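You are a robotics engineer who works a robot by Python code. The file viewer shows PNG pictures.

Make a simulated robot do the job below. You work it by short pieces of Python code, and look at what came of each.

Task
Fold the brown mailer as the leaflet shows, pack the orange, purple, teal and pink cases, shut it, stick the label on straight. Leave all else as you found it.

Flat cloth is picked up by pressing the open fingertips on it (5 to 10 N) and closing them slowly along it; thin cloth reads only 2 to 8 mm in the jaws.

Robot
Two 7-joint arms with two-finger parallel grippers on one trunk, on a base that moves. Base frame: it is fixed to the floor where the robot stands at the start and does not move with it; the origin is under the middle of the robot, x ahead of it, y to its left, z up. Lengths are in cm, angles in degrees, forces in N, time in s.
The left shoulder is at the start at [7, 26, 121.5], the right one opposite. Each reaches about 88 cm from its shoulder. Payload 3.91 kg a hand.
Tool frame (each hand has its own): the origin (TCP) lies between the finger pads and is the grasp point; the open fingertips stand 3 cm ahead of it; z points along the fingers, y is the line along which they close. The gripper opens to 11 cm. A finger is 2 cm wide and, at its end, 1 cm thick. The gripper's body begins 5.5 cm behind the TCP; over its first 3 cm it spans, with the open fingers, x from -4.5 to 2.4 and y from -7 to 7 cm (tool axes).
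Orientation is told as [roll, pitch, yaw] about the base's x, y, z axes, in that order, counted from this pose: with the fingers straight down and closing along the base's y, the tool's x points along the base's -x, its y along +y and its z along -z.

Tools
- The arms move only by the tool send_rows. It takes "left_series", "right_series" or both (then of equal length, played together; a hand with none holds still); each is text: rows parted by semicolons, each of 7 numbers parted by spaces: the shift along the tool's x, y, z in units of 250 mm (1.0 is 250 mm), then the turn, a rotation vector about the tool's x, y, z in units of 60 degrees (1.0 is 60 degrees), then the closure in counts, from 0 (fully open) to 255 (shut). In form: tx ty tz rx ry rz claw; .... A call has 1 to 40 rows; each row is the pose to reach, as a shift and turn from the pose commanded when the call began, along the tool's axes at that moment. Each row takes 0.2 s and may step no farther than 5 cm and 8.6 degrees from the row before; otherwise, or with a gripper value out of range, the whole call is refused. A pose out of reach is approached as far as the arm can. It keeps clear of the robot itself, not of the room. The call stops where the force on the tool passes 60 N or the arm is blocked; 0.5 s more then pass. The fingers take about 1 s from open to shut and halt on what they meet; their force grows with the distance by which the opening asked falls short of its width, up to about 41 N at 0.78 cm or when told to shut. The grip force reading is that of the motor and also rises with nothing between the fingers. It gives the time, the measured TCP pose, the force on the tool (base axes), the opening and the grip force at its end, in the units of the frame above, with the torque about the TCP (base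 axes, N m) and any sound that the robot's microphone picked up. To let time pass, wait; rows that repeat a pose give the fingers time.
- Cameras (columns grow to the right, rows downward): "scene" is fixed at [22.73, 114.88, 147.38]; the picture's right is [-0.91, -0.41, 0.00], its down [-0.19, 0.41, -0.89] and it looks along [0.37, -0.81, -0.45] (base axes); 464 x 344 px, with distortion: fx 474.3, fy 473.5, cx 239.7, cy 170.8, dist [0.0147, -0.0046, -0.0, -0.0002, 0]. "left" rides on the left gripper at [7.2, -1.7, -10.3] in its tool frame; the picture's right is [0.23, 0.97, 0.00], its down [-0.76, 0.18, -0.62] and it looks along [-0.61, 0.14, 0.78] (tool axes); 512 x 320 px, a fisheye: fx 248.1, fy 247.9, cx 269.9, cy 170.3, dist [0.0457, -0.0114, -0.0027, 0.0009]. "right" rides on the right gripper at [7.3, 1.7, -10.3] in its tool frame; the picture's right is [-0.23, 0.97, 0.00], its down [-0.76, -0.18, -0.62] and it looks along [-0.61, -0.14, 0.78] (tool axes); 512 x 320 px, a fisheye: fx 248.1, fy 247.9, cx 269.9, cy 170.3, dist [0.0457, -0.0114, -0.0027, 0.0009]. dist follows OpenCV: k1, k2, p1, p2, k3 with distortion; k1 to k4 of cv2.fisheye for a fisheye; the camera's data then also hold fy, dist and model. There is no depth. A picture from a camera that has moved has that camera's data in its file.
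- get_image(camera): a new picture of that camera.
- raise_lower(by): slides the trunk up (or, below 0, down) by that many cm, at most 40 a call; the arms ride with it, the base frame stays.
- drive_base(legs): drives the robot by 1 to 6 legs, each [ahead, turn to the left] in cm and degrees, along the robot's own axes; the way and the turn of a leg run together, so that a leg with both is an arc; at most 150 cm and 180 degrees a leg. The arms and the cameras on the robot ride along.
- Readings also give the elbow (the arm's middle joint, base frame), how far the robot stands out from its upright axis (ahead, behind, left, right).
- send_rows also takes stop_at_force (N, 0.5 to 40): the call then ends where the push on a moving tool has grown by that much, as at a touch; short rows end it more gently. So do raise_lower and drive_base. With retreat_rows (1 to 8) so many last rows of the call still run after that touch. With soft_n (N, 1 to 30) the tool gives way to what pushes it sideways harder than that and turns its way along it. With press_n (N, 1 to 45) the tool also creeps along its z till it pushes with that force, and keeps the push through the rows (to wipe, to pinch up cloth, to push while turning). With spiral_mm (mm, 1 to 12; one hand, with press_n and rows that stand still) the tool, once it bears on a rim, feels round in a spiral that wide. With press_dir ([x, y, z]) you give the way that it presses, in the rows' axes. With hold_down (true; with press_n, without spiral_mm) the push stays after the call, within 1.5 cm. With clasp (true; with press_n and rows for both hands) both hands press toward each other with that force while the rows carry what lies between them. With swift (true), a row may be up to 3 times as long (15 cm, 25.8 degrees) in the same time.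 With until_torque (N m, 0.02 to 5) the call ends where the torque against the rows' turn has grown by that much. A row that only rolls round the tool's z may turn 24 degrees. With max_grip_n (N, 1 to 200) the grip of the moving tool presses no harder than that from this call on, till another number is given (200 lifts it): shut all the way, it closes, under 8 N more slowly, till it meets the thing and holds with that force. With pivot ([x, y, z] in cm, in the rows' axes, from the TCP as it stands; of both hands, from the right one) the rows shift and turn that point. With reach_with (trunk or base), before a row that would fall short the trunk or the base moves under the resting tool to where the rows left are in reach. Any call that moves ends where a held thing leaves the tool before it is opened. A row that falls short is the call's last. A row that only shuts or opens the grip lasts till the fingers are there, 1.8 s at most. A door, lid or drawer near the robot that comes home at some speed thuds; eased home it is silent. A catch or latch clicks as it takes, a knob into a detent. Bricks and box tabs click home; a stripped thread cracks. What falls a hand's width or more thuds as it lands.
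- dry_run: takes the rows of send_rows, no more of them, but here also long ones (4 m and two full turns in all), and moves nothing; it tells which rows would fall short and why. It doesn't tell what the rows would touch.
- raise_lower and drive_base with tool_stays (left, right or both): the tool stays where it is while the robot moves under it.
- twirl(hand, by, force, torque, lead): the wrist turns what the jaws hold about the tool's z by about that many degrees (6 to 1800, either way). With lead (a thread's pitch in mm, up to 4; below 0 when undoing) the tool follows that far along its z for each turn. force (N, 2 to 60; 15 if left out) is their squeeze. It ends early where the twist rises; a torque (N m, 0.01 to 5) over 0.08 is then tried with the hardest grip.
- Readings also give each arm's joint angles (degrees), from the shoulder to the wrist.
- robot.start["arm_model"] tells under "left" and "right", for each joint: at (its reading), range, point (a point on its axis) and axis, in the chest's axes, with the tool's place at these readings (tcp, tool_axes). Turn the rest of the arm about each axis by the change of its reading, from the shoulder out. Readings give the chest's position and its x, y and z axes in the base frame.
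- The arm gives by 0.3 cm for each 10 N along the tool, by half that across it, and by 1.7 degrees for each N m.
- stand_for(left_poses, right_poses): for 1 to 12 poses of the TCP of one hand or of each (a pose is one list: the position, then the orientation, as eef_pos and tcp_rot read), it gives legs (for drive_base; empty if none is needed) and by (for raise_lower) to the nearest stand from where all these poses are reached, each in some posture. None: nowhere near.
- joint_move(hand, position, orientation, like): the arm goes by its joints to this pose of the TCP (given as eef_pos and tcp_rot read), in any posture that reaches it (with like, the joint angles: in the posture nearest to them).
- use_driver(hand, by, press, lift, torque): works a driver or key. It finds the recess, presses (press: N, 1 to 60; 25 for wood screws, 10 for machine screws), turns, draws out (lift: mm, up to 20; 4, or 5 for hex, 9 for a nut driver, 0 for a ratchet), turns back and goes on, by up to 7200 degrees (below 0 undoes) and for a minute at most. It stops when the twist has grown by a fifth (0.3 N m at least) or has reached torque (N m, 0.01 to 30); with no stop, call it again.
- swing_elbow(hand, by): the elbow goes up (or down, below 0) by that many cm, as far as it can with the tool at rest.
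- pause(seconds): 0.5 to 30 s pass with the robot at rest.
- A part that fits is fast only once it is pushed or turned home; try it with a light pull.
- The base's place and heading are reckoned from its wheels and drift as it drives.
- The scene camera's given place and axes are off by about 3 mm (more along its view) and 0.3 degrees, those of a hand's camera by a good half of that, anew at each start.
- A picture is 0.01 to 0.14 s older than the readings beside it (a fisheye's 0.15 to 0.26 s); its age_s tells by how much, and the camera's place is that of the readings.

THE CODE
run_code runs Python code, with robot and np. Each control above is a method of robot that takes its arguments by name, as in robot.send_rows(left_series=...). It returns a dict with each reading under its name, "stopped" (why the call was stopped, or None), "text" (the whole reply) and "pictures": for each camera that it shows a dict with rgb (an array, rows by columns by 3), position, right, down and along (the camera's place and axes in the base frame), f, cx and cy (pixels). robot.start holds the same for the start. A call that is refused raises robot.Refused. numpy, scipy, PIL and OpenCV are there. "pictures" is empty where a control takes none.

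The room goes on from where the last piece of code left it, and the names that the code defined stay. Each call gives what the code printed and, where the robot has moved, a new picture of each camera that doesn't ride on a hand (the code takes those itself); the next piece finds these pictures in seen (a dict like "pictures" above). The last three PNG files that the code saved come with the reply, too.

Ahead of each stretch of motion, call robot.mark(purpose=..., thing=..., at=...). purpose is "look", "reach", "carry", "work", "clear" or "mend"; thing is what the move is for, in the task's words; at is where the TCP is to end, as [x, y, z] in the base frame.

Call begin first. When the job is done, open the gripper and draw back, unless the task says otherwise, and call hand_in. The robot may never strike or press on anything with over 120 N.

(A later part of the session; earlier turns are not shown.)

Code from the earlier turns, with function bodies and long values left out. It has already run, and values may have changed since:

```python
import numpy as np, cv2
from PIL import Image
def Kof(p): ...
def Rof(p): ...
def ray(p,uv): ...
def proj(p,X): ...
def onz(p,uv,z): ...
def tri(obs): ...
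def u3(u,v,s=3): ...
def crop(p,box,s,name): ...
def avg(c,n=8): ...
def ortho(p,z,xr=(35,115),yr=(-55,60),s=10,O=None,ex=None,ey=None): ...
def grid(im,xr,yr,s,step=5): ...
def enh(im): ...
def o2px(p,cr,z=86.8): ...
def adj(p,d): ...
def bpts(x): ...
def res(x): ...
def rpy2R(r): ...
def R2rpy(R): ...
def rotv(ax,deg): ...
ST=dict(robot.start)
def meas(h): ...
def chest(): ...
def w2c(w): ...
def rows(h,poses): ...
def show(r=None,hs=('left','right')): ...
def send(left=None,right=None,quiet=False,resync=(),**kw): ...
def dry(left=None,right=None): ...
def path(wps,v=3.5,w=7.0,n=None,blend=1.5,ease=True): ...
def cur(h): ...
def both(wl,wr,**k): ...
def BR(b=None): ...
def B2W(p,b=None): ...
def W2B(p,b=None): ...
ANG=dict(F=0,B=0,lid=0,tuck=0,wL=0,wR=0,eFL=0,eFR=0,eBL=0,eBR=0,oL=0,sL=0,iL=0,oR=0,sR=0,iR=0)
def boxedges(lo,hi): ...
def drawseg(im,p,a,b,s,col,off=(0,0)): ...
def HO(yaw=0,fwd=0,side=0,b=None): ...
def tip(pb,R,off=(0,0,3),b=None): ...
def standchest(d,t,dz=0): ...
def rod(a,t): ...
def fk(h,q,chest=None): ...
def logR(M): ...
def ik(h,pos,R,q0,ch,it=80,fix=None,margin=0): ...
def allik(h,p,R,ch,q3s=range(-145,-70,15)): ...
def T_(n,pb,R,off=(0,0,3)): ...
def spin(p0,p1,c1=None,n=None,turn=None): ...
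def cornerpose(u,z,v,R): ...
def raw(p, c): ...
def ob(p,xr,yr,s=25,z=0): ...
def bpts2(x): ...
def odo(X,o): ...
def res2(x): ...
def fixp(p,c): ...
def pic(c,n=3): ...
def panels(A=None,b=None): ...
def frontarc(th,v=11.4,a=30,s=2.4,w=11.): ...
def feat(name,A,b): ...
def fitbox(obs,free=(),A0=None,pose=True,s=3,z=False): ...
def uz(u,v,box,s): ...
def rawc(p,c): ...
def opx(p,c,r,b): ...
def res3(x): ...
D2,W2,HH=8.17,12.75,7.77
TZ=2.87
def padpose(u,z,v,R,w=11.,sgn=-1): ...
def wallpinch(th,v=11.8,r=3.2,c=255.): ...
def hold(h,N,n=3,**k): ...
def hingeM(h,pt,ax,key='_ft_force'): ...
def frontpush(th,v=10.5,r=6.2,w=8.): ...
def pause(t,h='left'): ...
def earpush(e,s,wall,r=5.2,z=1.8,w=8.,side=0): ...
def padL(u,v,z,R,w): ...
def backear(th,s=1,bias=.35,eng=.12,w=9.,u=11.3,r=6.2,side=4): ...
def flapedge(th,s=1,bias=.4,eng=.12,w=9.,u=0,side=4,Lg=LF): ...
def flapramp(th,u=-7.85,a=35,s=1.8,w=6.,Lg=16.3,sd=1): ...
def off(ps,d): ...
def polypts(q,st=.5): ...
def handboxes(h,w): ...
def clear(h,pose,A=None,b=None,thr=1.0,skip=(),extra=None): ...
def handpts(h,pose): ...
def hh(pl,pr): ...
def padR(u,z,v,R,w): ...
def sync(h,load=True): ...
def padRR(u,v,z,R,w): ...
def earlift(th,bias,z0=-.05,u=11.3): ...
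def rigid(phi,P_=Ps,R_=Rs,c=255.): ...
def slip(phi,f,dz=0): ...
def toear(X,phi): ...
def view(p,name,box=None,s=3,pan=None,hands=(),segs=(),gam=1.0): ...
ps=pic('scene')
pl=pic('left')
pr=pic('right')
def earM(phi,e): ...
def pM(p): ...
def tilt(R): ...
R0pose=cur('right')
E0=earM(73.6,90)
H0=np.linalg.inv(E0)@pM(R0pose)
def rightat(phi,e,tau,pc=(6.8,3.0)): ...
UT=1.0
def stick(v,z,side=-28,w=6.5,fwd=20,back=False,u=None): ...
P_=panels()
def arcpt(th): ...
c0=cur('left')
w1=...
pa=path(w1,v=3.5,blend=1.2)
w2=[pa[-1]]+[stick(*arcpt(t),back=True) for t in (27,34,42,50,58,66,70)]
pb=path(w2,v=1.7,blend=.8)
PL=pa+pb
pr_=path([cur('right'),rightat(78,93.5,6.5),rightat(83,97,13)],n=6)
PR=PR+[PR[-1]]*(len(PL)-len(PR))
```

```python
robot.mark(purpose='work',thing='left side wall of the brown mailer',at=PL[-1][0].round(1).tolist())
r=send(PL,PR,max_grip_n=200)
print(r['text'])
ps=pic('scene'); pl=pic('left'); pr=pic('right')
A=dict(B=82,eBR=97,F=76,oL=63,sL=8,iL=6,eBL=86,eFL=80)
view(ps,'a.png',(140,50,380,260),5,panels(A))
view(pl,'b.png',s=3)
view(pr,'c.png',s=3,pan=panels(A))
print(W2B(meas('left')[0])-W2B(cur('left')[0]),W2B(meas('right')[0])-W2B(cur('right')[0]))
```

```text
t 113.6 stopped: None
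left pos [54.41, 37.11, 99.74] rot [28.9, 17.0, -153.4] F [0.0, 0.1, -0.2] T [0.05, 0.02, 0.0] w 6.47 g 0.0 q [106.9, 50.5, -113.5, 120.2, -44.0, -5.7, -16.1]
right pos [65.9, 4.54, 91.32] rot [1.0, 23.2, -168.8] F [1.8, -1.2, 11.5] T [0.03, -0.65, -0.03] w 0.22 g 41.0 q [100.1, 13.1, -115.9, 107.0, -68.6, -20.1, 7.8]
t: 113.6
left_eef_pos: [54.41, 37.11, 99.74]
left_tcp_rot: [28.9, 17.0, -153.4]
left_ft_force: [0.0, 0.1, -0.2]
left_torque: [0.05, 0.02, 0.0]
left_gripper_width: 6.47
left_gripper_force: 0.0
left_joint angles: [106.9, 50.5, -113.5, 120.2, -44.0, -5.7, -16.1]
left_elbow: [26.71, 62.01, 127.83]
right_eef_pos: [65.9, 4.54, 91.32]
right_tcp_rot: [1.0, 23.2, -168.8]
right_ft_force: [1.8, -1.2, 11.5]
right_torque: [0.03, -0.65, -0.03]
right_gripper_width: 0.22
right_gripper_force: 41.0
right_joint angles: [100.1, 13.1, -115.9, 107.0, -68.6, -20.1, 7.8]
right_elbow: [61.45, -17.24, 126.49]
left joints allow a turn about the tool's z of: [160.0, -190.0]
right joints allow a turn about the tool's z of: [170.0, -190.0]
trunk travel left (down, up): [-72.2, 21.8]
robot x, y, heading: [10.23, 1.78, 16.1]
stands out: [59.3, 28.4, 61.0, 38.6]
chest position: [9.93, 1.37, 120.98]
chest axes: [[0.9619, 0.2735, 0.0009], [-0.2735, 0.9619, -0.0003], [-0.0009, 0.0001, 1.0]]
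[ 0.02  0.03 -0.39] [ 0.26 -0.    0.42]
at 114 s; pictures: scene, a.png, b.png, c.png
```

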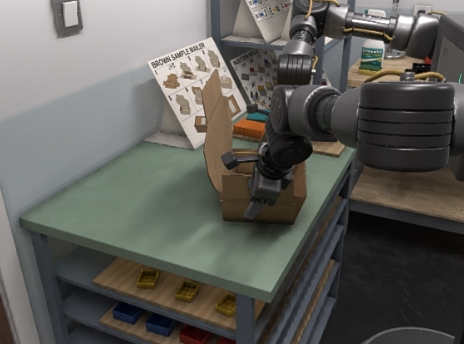

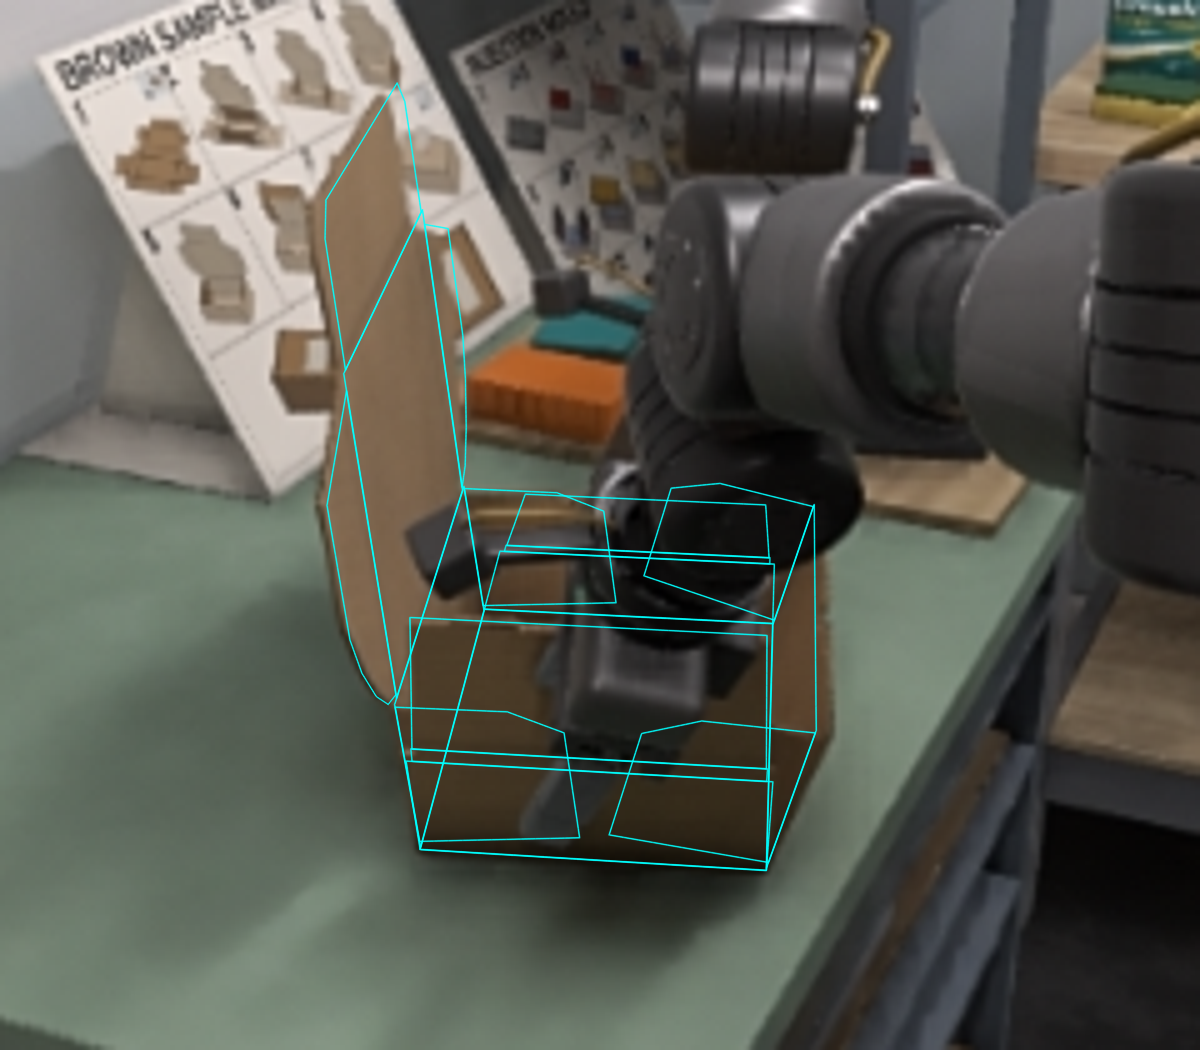

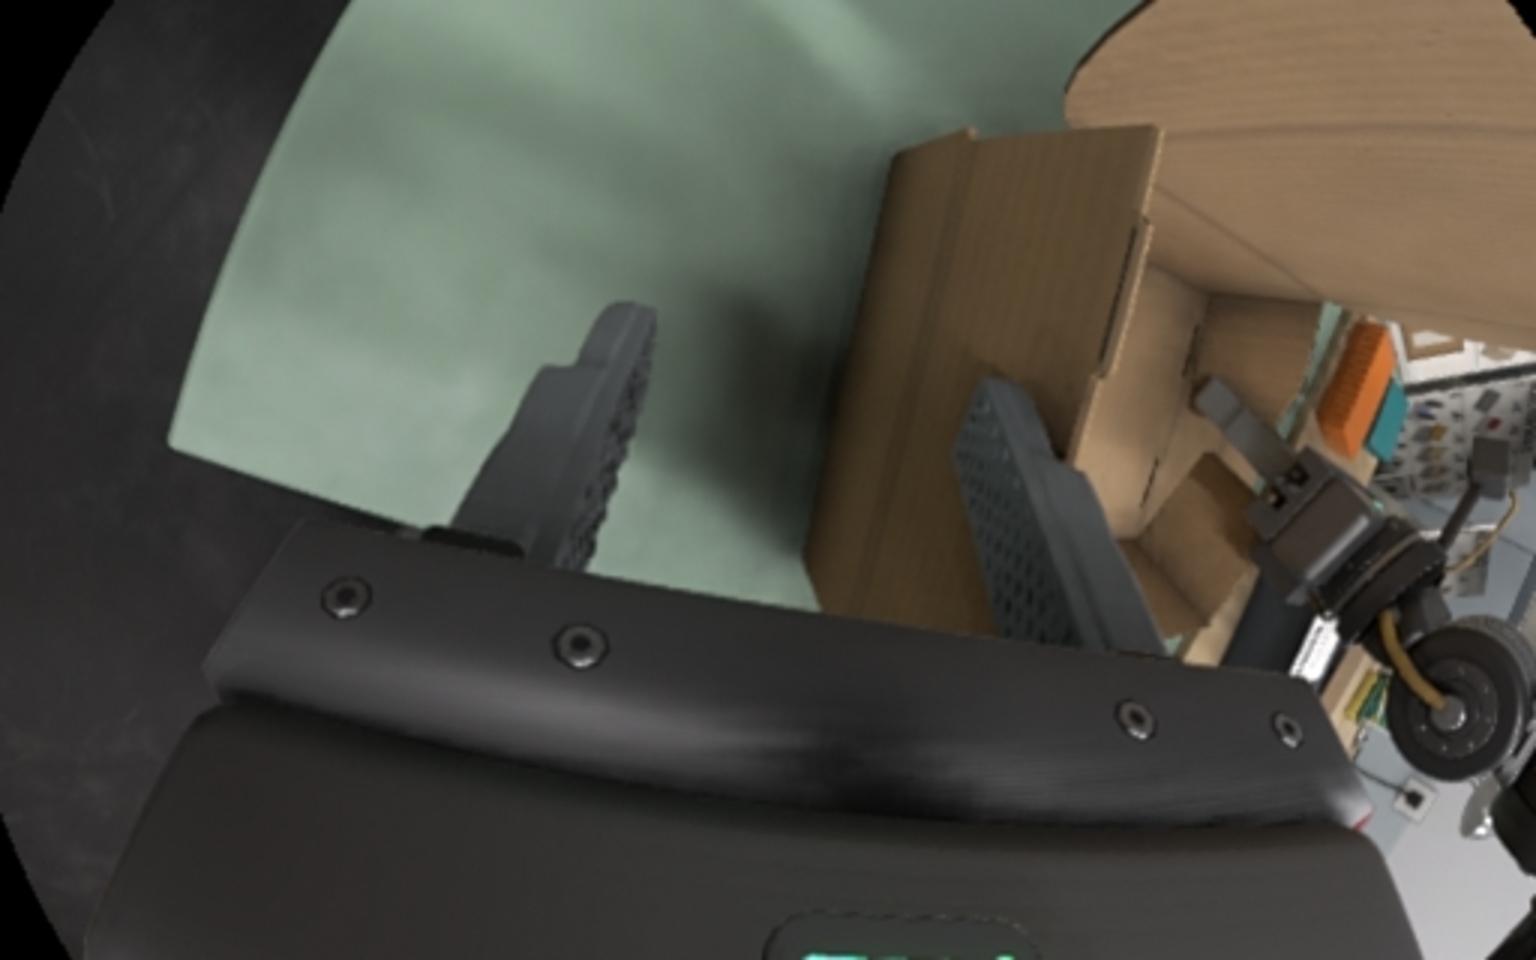

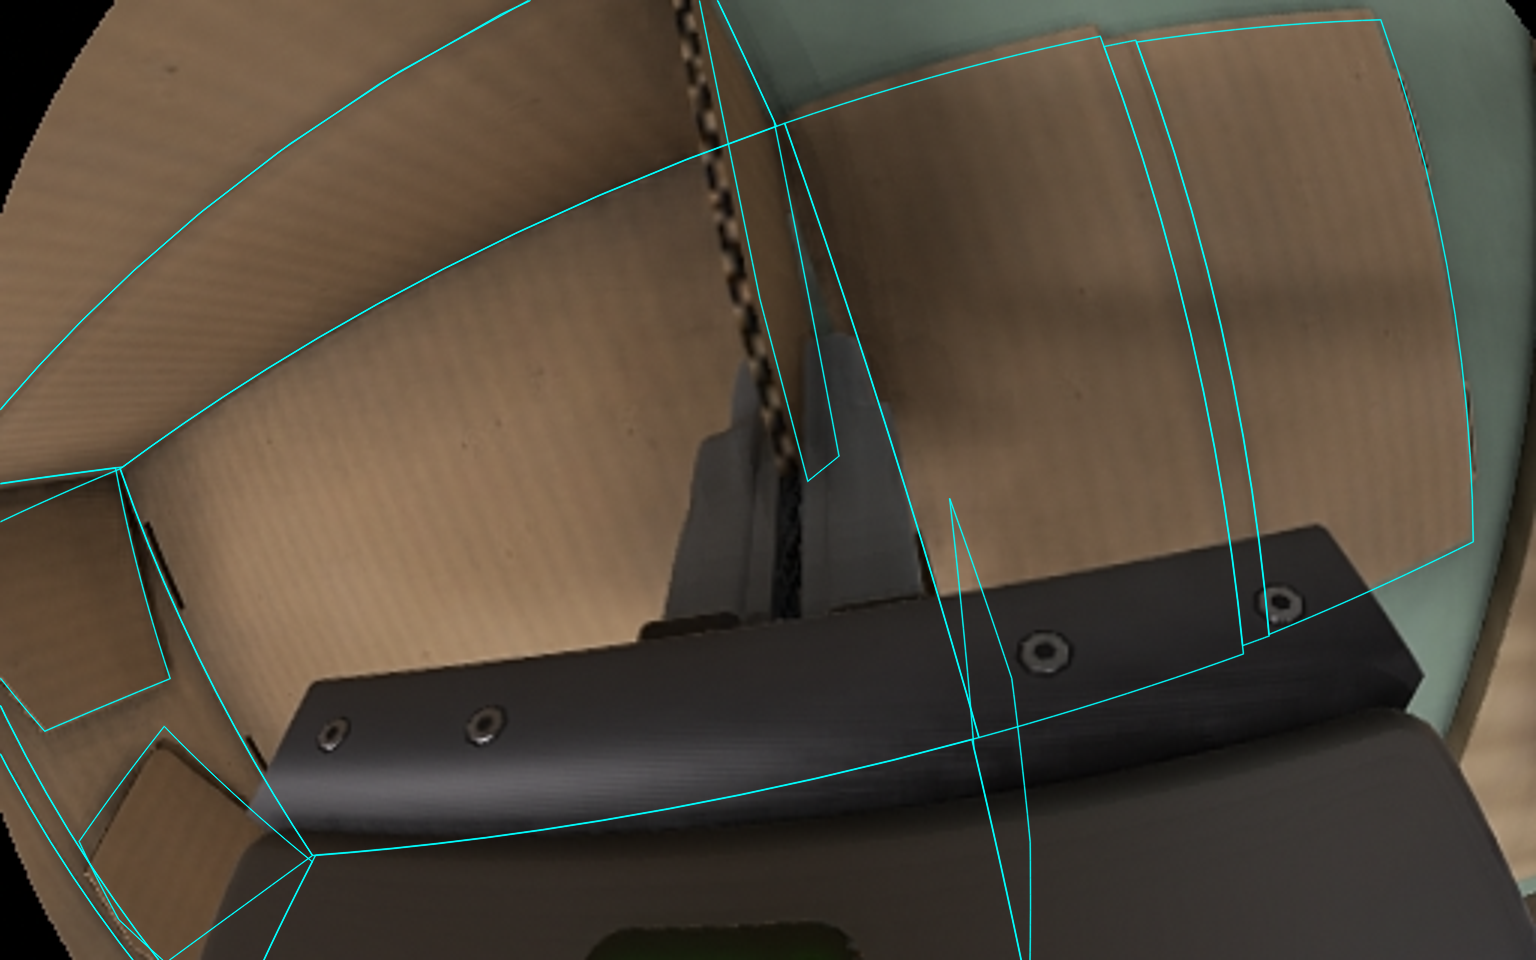

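```python
sync('left')
pr_=path([cur('right'),rightat(91.3,100,23.5)],n=5); pr_+= [pr_[-1]]*2
robot.mark(purpose='work',thing='back wall of the brown mailer',at=pr_[-1][0].round(1).tolist())
pd=(cur('right')[1].T@np.array([0,0,-1.])).round(3).tolist()
r=send(None,pr_,press_n=24,press_dir=pd,hold_down=True,resync=('right',))
print(r['text'])
ps=pic('scene'); pl=pic('left'); pr=pic('right')
A=dict(B=91,eBR=100,F=76,oL=63,sL=8,iL=6,eBL=88,eFL=80)
view(ps,'a.png',(140,50,380,260),5,panels(A))
view(pl,'b.png',(300,0,512,320),4)
view(pr,'c.png',s=3,pan=panels(A))
print(W2B(meas('right')[0]),tilt(meas('right')[1]))
```

```text
t 115.2 stopped: None
right pos [65.16, 4.86, 90.12] rot [-0.2, 20.7, -172.3] F [-4.1, -2.8, 21.1] T [-0.07, -0.57, -0.09] w 0.21 g 41.2 q [98.4, 12.7, -115.4, 105.4, -68.5, -18.6, 9.8]
t: 115.2
left_eef_pos: [54.43, 37.13, 99.61]
left_tcp_rot: [28.9, 17.2, -153.2]
left_ft_force: [0.9, 0.2, -0.5]
left_mean force: [-0.45, -0.11, -0.29]
left_torque: [0.04, 0.03, 0.02]
left_gripper_width: 6.46
left_gripper_force: 0.0
left_joint angles: [106.9, 50.4, -113.5, 120.1, -44.0, -5.7, -16.0]
left_elbow: [26.38, 61.65, 127.26]
right_eef_pos: [65.16, 4.86, 90.12]
right_tcp_rot: [-0.2, 20.7, -172.3]
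right_ft_force: [-4.1, -2.8, 21.1]
right_mean force: [-2.59, -2.16, 19.82]
right_still pressing with: 24
right_torque: [-0.07, -0.57, -0.09]
right_gripper_width: 0.21
right_gripper_force: 41.2
right_joint angles: [98.4, 12.7, -115.4, 105.4, -68.5, -18.6, 9.8]
right_elbow: [61.26, -16.94, 125.21]
right joints allow a turn about the tool's z of: [160.0, -190.0]
trunk travel left (down, up): [-72.2, 21.8]
robot x, y, heading: [10.23, 1.78, 16.1]
stands out: [59.1, 28.4, 61.0, 38.3]
chest position: [9.8, 1.38, 121.08]
chest axes: [[0.9619, 0.2735, 0.0022], [-0.2735, 0.9619, -0.0004], [-0.0022, -0.0002, 1.0]]
[  0.68 -10.96   3.68] (np.float64(20.46298865357873), np.float64(-3.413909668126679))
at 115 s; pictures: scene, a.png, b.png, c.png
```

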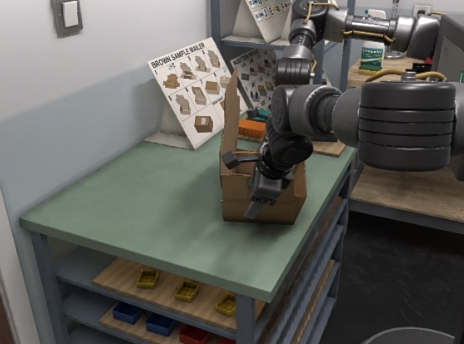

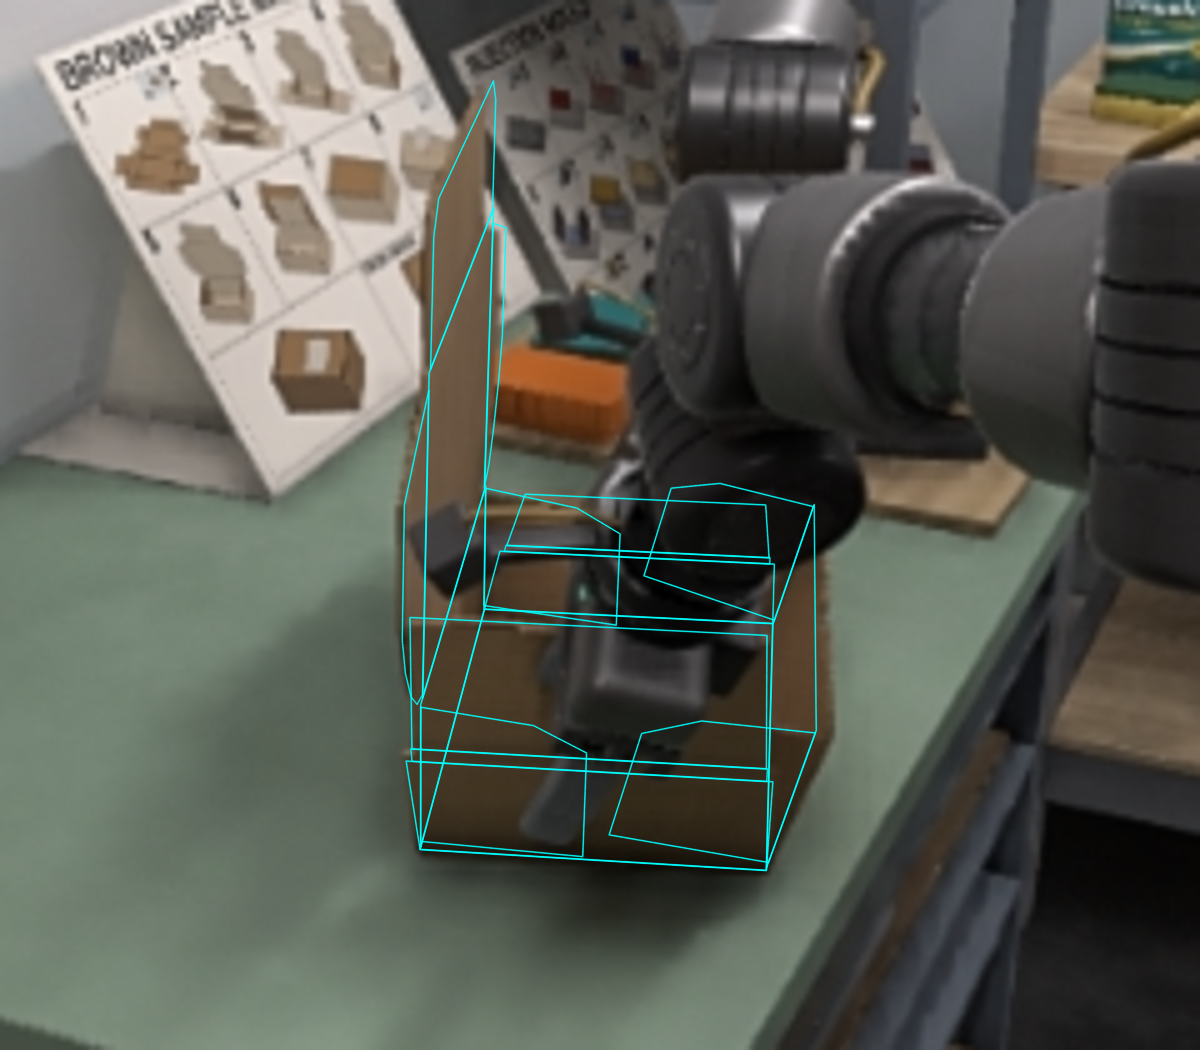

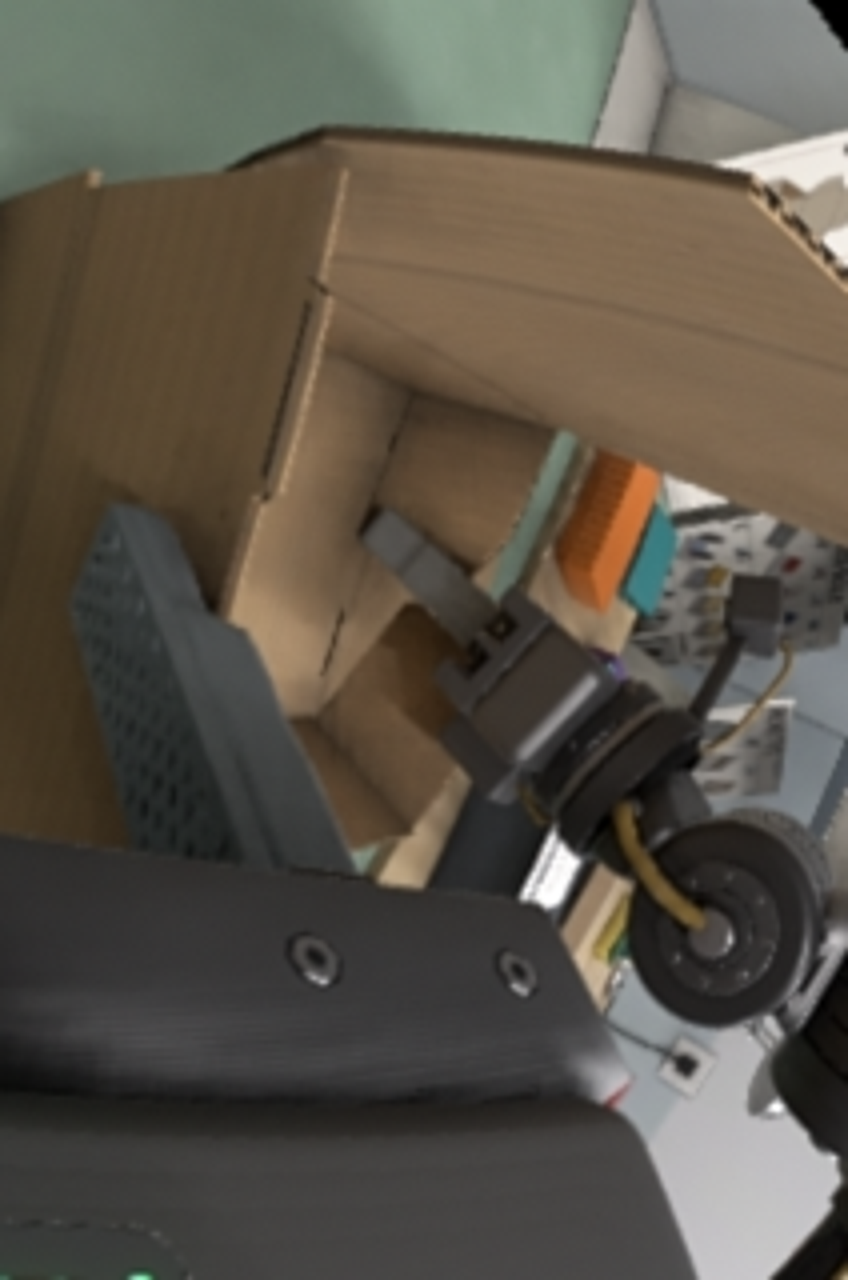

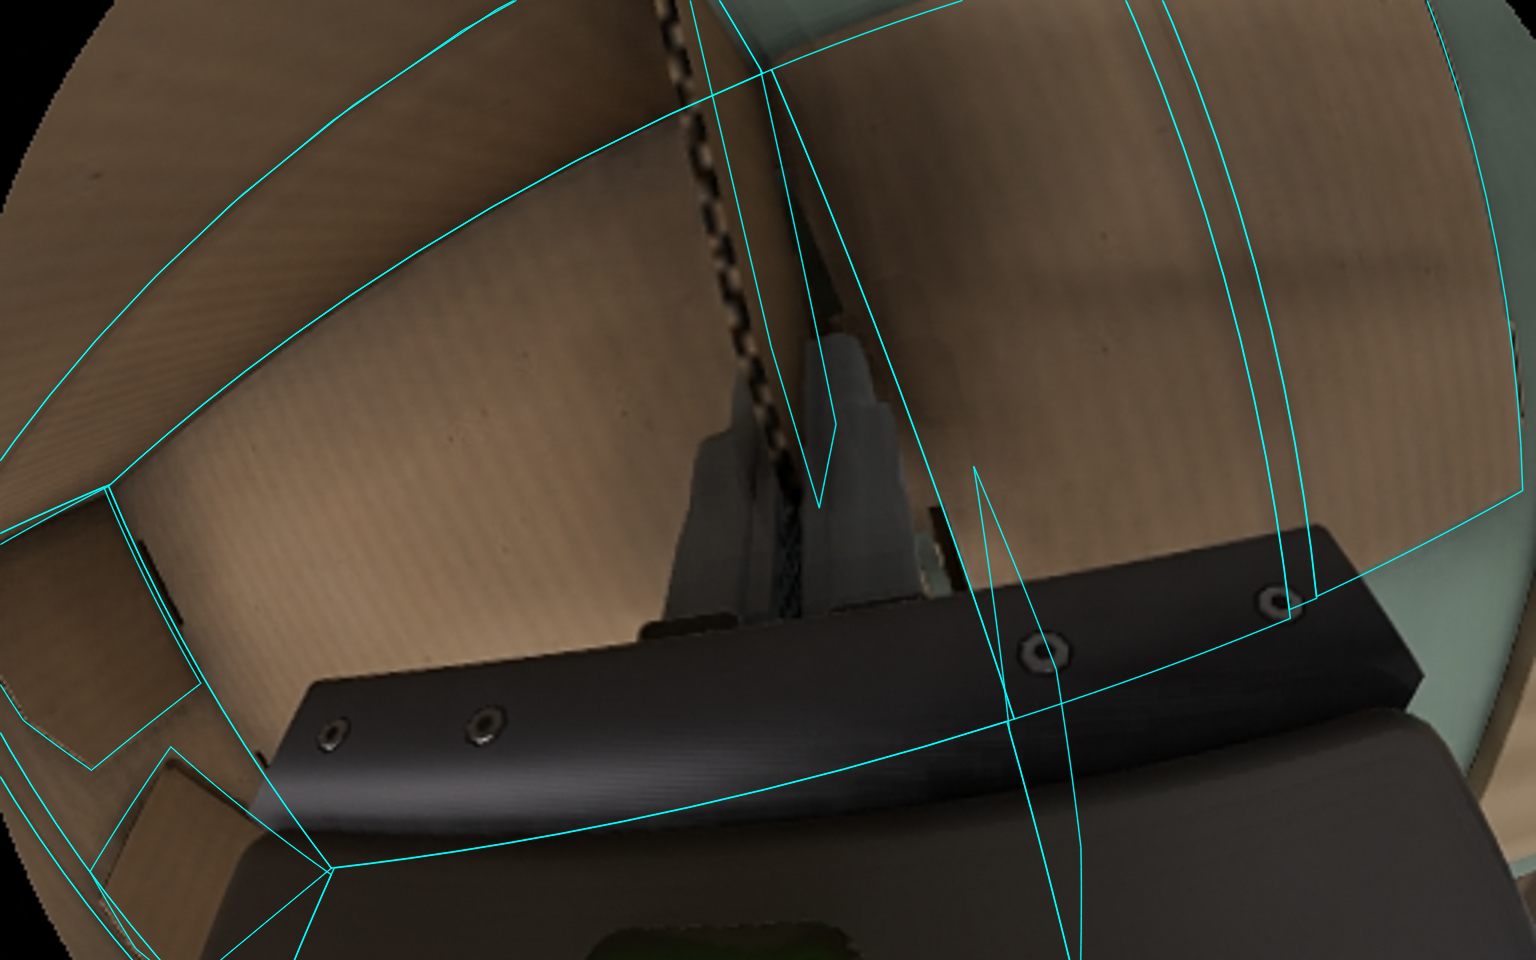

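```python
ANG.update(B=90.5,eBR=100,F=71,eBL=89,eFL=80,lid=0)
sync('left')
w2=[cur('left')]+[stick(v,z,back=True) for v,z in ((15.5,13.95),(13.05,14.1),(11.5,13.95),(10.04,13.5),(8.75,12.7),(7.71,11.52))]
pb=path(w2,v=1.5,blend=.6)
for q in pb: print(W2B(q[0]).round(1),clear('left',q,thr=1.2,skip=('base','oL','sL','iL')))
print(hh(pb[-1:],[cur('right')]))
robot.mark(purpose='work',thing='left inner wall of the brown mailer',at=pb[-1][0].round(1).tolist())
r=send(pb); print(r['text'])
ps=pic('scene'); pl=pic('left'); pr=pic('right')
A=dict(oL=90,sL=30,iL=30,eBL=90,eFL=90)
view(ps,'a.png',(180,100,340,240),7,panels(A))
view(pl,'b.png',s=3,pan=panels(A))
view(pr,'c.png',(0,120,200,320),s=5)
```

```text
[ 0.  22.4 13.5] []
[ 0.  21.2 14. ] []
[ 0.  19.9 14.3] []
[ 0.  18.6 14.4] []
[ 0.  17.3 14.4] []
[ 0.  16.1 14.1] []
[ 0.  14.8 13.6] []
[ 0.  13.8 12.9] []
[ 0.  13.1 12.2] []
[ 0.  12.8 11.9] []
[12.5]
t 117.5 stopped: None
left pos [57.51, 27.51, 98.4] rot [29.5, 17.3, -152.9] F [-1.8, 3.4, 1.3] T [-0.04, -0.04, -0.02] w 6.39 g 0.0 q [103.1, 35.3, -111.3, 118.7, -43.5, -13.9, -4.4]
t: 117.5
left_eef_pos: [57.51, 27.51, 98.4]
left_tcp_rot: [29.5, 17.3, -152.9]
left_ft_force: [-1.8, 3.4, 1.3]
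left_torque: [-0.04, -0.04, -0.02]
left_gripper_width: 6.39
left_gripper_force: 0.0
left_joint angles: [103.1, 35.3, -111.3, 118.7, -43.5, -13.9, -4.4]
left_elbow: [34.91, 56.02, 127.53]
right_eef_pos: [65.14, 4.86, 90.07]
right_tcp_rot: [-0.2, 20.4, -172.3]
right_ft_force: [-2.2, -2.8, 24.0]
right_still pressing with: 24
right_torque: [-0.16, -0.28, -0.1]
right_gripper_width: 0.21
right_gripper_force: 40.6
right_joint angles: [98.1, 12.9, -115.4, 105.0, -68.3, -18.3, 9.4]
right_elbow: [61.36, -17.07, 125.27]
left joints allow a turn about the tool's z of: [170.0, -180.0]
trunk travel left (down, up): [-72.2, 21.8]
robot x, y, heading: [10.23, 1.78, 16.1]
stands out: [59.2, 28.4, 53.1, 38.3]
chest position: [9.62, 1.48, 121.17]
chest axes: [[0.9618, 0.2737, 0.0027], [-0.2737, 0.9618, -0.001], [-0.0029, 0.0002, 1.0]]
at 118 s; pictures: scene, a.png, b.png, c.png
```

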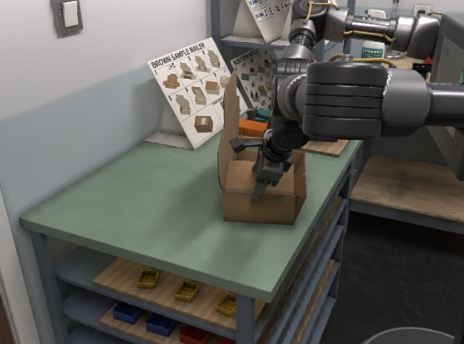

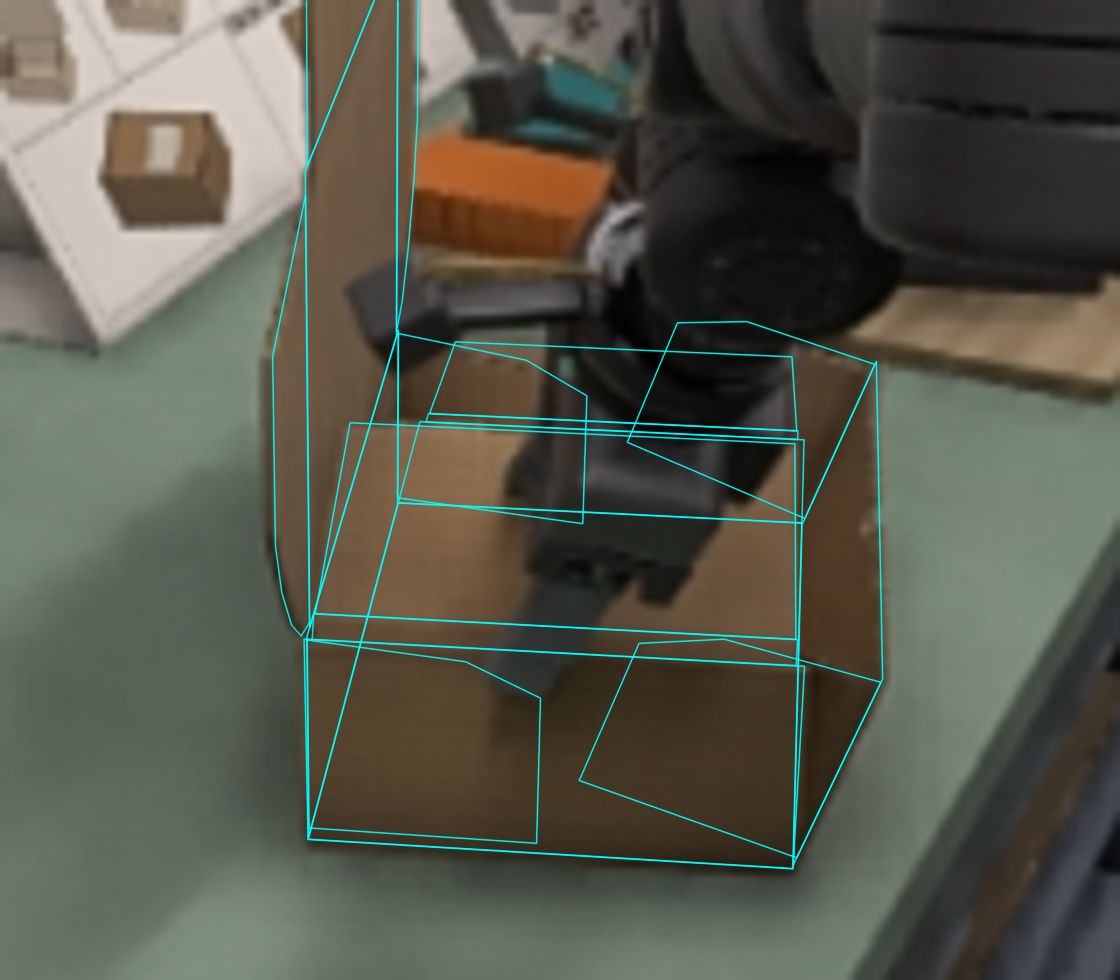

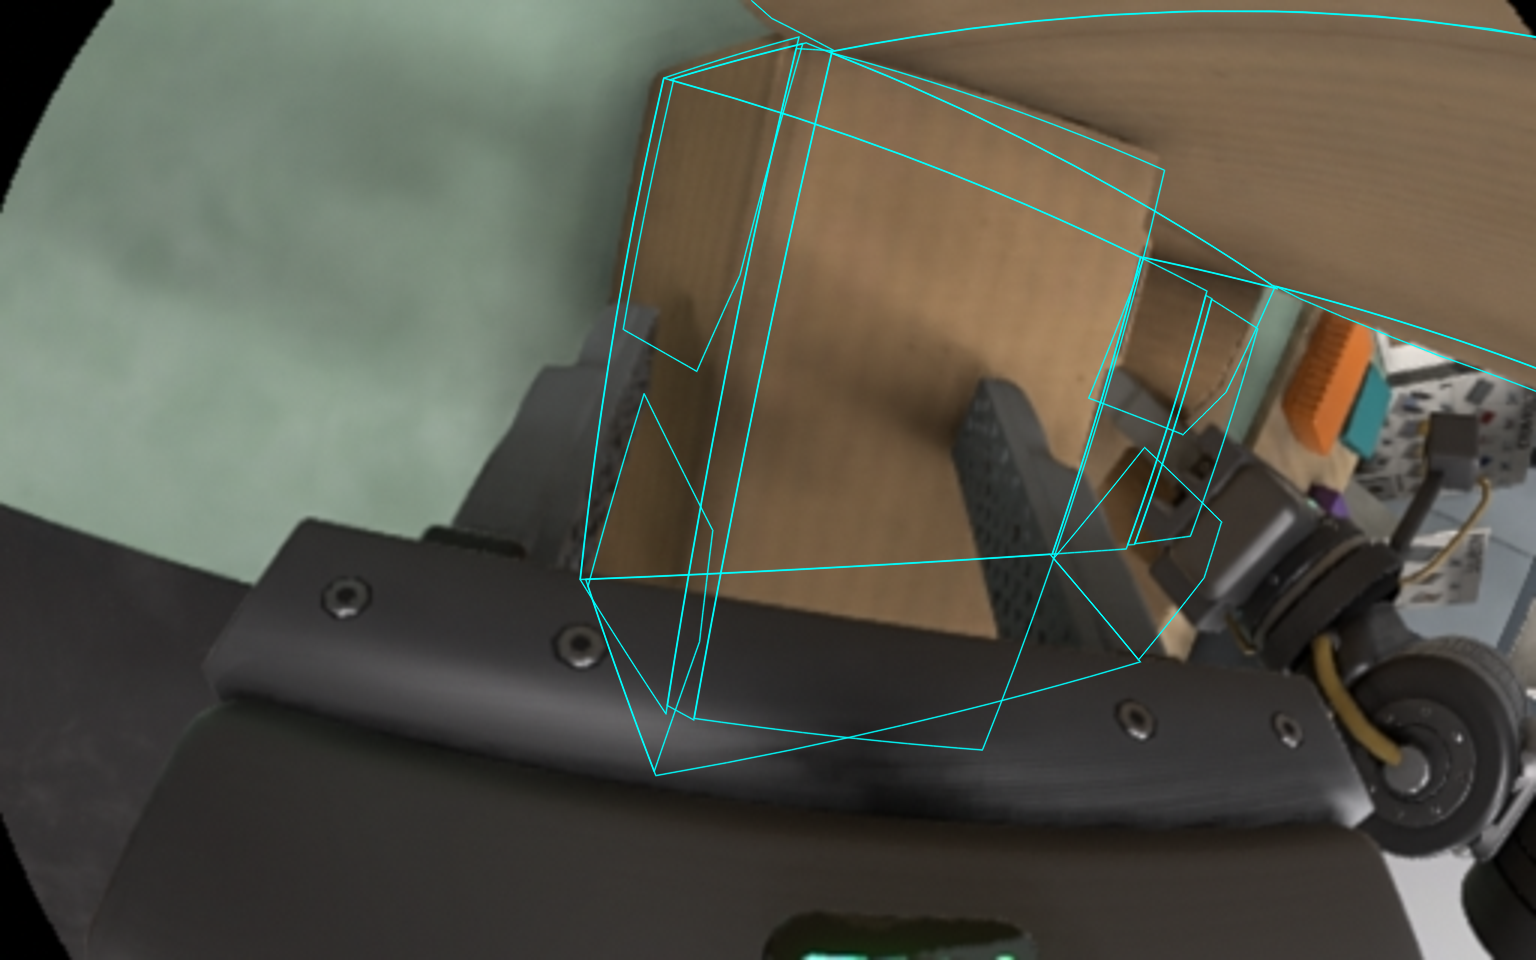

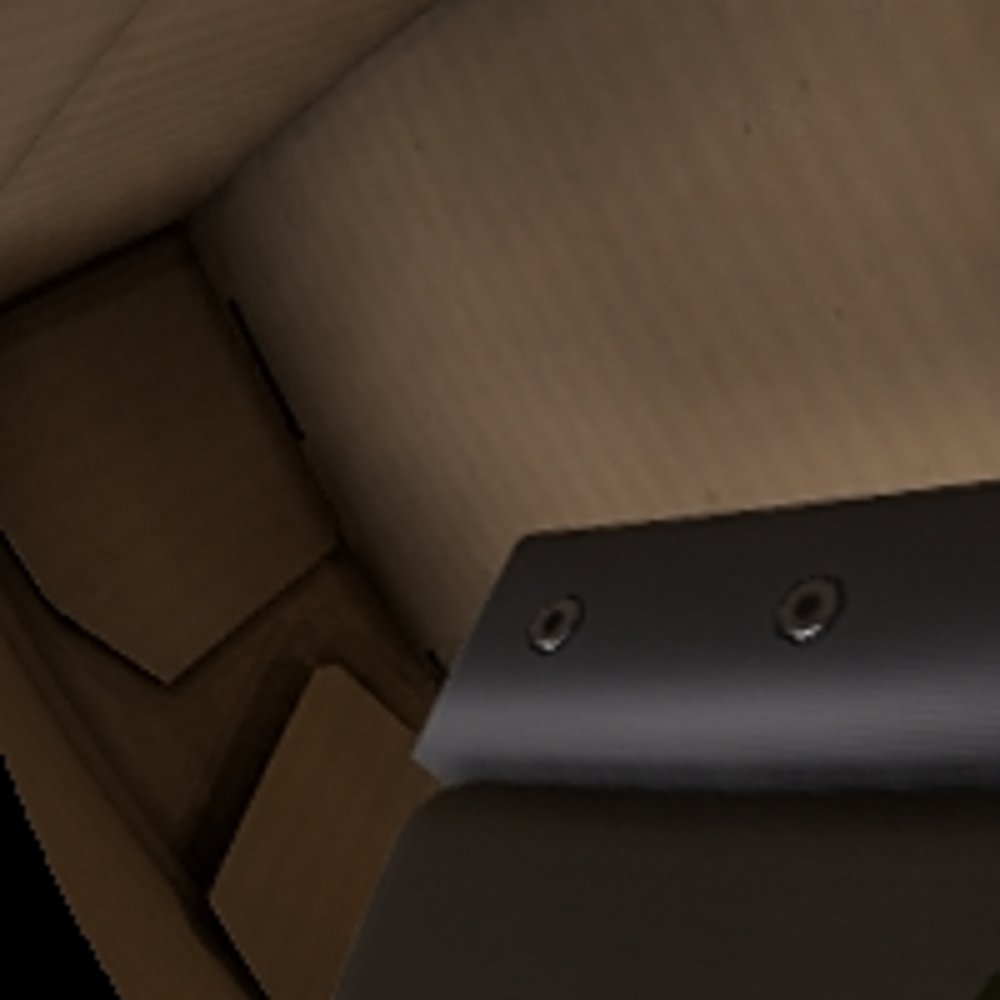

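```python
obs=[(pr,'eFL:1',uz(325,662,(0,120),5)),(pr,'eFL:2',uz(208,890,(0,120),5)),(pr,'eBL:1',uz(338,545,(0,120),5)),(pr,'eBL:2',uz(168,684,(0,120),5)),(pr,'eBL:3',uz(55,605,(0,120),5)),(pr,'sLB',uz(266,368,(0,120),5)),(ps,'F:2',uz(882,682,(180,100),7)),(ps,'F:3',uz(876,362,(180,100),7))]
b,A=fitbox(obs,('F','eFL','eBL'),pose=False)
print([W2B(x).round(2) for x in panels(A)['eFL']])
Image.fromarray(view(pr,None,(0,200,120,320),s=8,gam=.55)).save('a.png')
```

```text
shift [0. 0. 0.] dyaw 0.0 {'F': np.float64(71.2), 'eFL': np.float64(99.5), 'eBL': np.float64(92.1)} res [ 0.2 -2.1 -0.6  1.5  1.2 -1.9 -1.9 -0.3 -2.9 -1.2 -0.5 -0.2 -0.1 -0.6 -0.1 -0.2]
[array([-8.28, 12.55,  0.31]), array([-1.05, 11.27,  2.77]), array([-2.87, 11.27,  8.12]), array([-5.58, 11.68,  8.46]), array([-10.63,  12.55,   7.22])]
at 118 s; pictures: a.png
```

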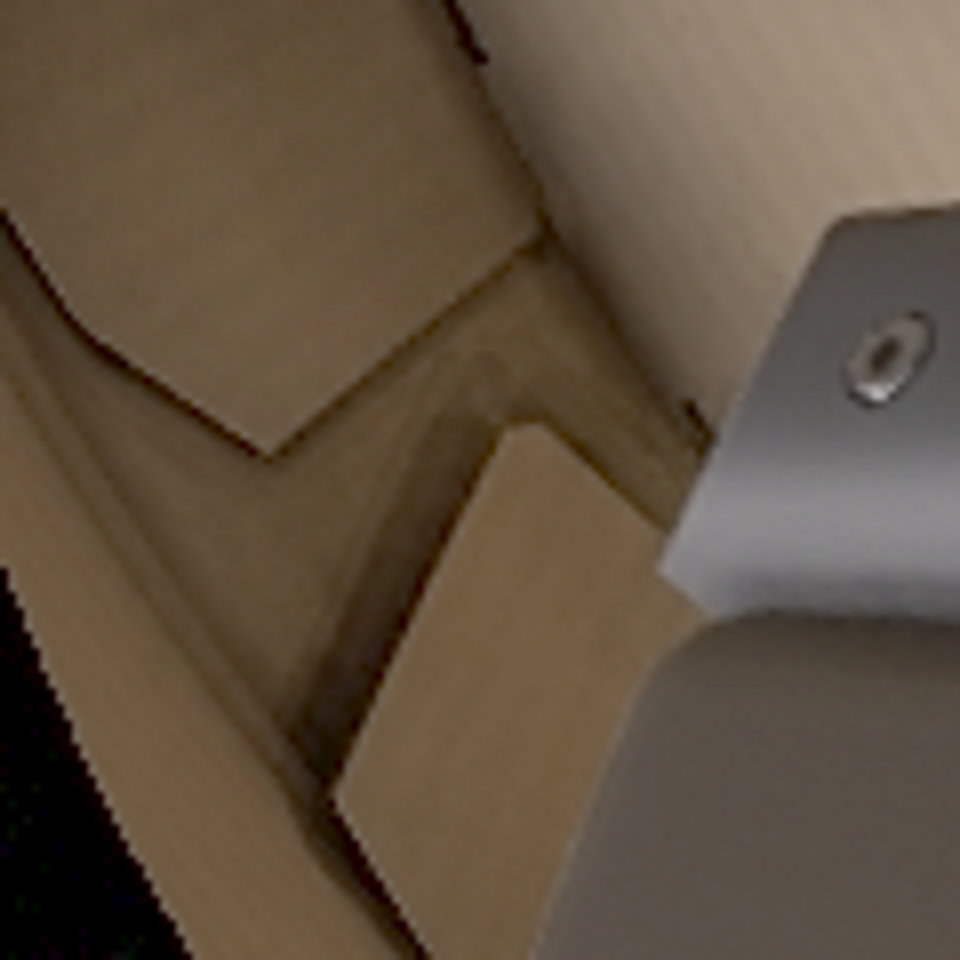

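```python
w2=[cur('left'),stick(7.45,10.1,-28,6.5),stick(7.15,8.6,-26,6.5),stick(7.0,7.15,-20,6.45),stick(7.25,5.8,-10,5.8)]
pb=path(w2,v=1.2,w=4.5,blend=.5)
for q in pb:
    w=11*(1-q[2]/255); print(W2B(q[0]).round(1),round(w,2),'outer pad',W2B(q[0]+q[1]@np.array([0,-(w/2+.12),TZ])).round(2),clear('left',q,thr=1.0,skip=('base','oL','sL','iL')))
print(hh(pb[-1:],[cur('right')]))
r=send(pb); print(r['text'])
ps=pic('scene'); pl=pic('left'); pr=pic('right')
A=dict(oL=90,sL=55,iL=65,eBL=90,eFL=95)
view(ps,'a.png',(180,100,340,240),7,panels(A))
view(pl,'b.png',s=3,pan=panels(A))
view(pr,'c.png',(0,120,200,320),s=5,gam=.6)
```

```text
[ 0.  12.4 11.5] 6.5 outer pad [ 1.   14.06  7.52] []
[ 0.  11.7 10.7] 6.5 outer pad [ 1.   13.45  6.73] ['tip-/eBL:0.7']
[ 0.  11.4  9.7] 6.5 outer pad [ 1.   13.26  5.82] ['tip-/eBL:0.3']
[ 0.  11.2  9. ] 6.47 outer pad [ 1.   13.26  5.19] ['tip-/eBL:0.3']
[ 0.  11.   8.5] 6.35 outer pad [ 1.   13.28  4.87] ['tip-/eBL:0.4']
[ 0.  10.9  8.2] 6.09 outer pad [ 1.   13.25  4.8 ] ['tip-/eBL:0.4']
[ 0.  10.7  8. ] 5.89 outer pad [ 1.   13.22  4.77] ['tip-/eBL:0.3']
[ 0.  10.7  7.9] 5.8 outer pad [ 1.   13.2   4.75] ['tip-/eBL:0.3']
[10.2]
t 119.2 stopped: stopped in row 7 (left hand): the force on the tool passed its limit at 63 N (the readings are from after the stop); the commanded pose is now the measured one
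left pos [58.3, 26.3, 97.43] rot [24.3, 19.4, -154.2] F [0.0, 4.1, 7.8] T [-0.24, -0.11, 0.04] w 6.54 g 0.2 q [103.7, 29.2, -112.4, 117.2, -47.7, -16.8, -0.6]
t: 119.2
left_eef_pos: [58.3, 26.3, 97.43]
left_tcp_rot: [24.3, 19.4, -154.2]
left_ft_force: [0.0, 4.1, 7.8]
left_torque: [-0.24, -0.11, 0.04]
left_gripper_width: 6.54
left_gripper_force: 0.2
left_joint angles: [103.7, 29.2, -112.4, 117.2, -47.7, -16.8, -0.6]
left_elbow: [37.93, 52.87, 128.21]
right_eef_pos: [65.82, 4.8, 90.21]
right_tcp_rot: [-0.3, 20.3, -173.5]
right_ft_force: [3.9, -2.1, 4.9]
right_torque: [-0.12, -0.14, -0.13]
right_gripper_width: 0.21
right_gripper_force: 41.1
right_joint angles: [98.1, 13.1, -115.4, 104.1, -68.4, -18.0, 9.5]
right_elbow: [61.3, -17.07, 125.05]
left joints allow a turn about the tool's z of: [180.0, -170.0]
trunk travel left (down, up): [-72.5, 21.5]
robot x, y, heading: [10.24, 1.78, 16.0]
stands out: [59.7, 28.4, 49.4, 38.4]
chest position: [9.96, 1.55, 121.28]
chest axes: [[0.9621, 0.2728, 0.0009], [-0.2728, 0.9621, -0.0011], [-0.0012, 0.0008, 1.0]]
stops so far: 1, the hardest at 63 N
stopped in row 7 (left hand): the force on the tool passed its limit at 63 N (the readings are from after the stop); the commanded pose is now the measured one
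at 120 s; hardest force stop 63 N; pictures: scene, a.png, b.png, c.png
```

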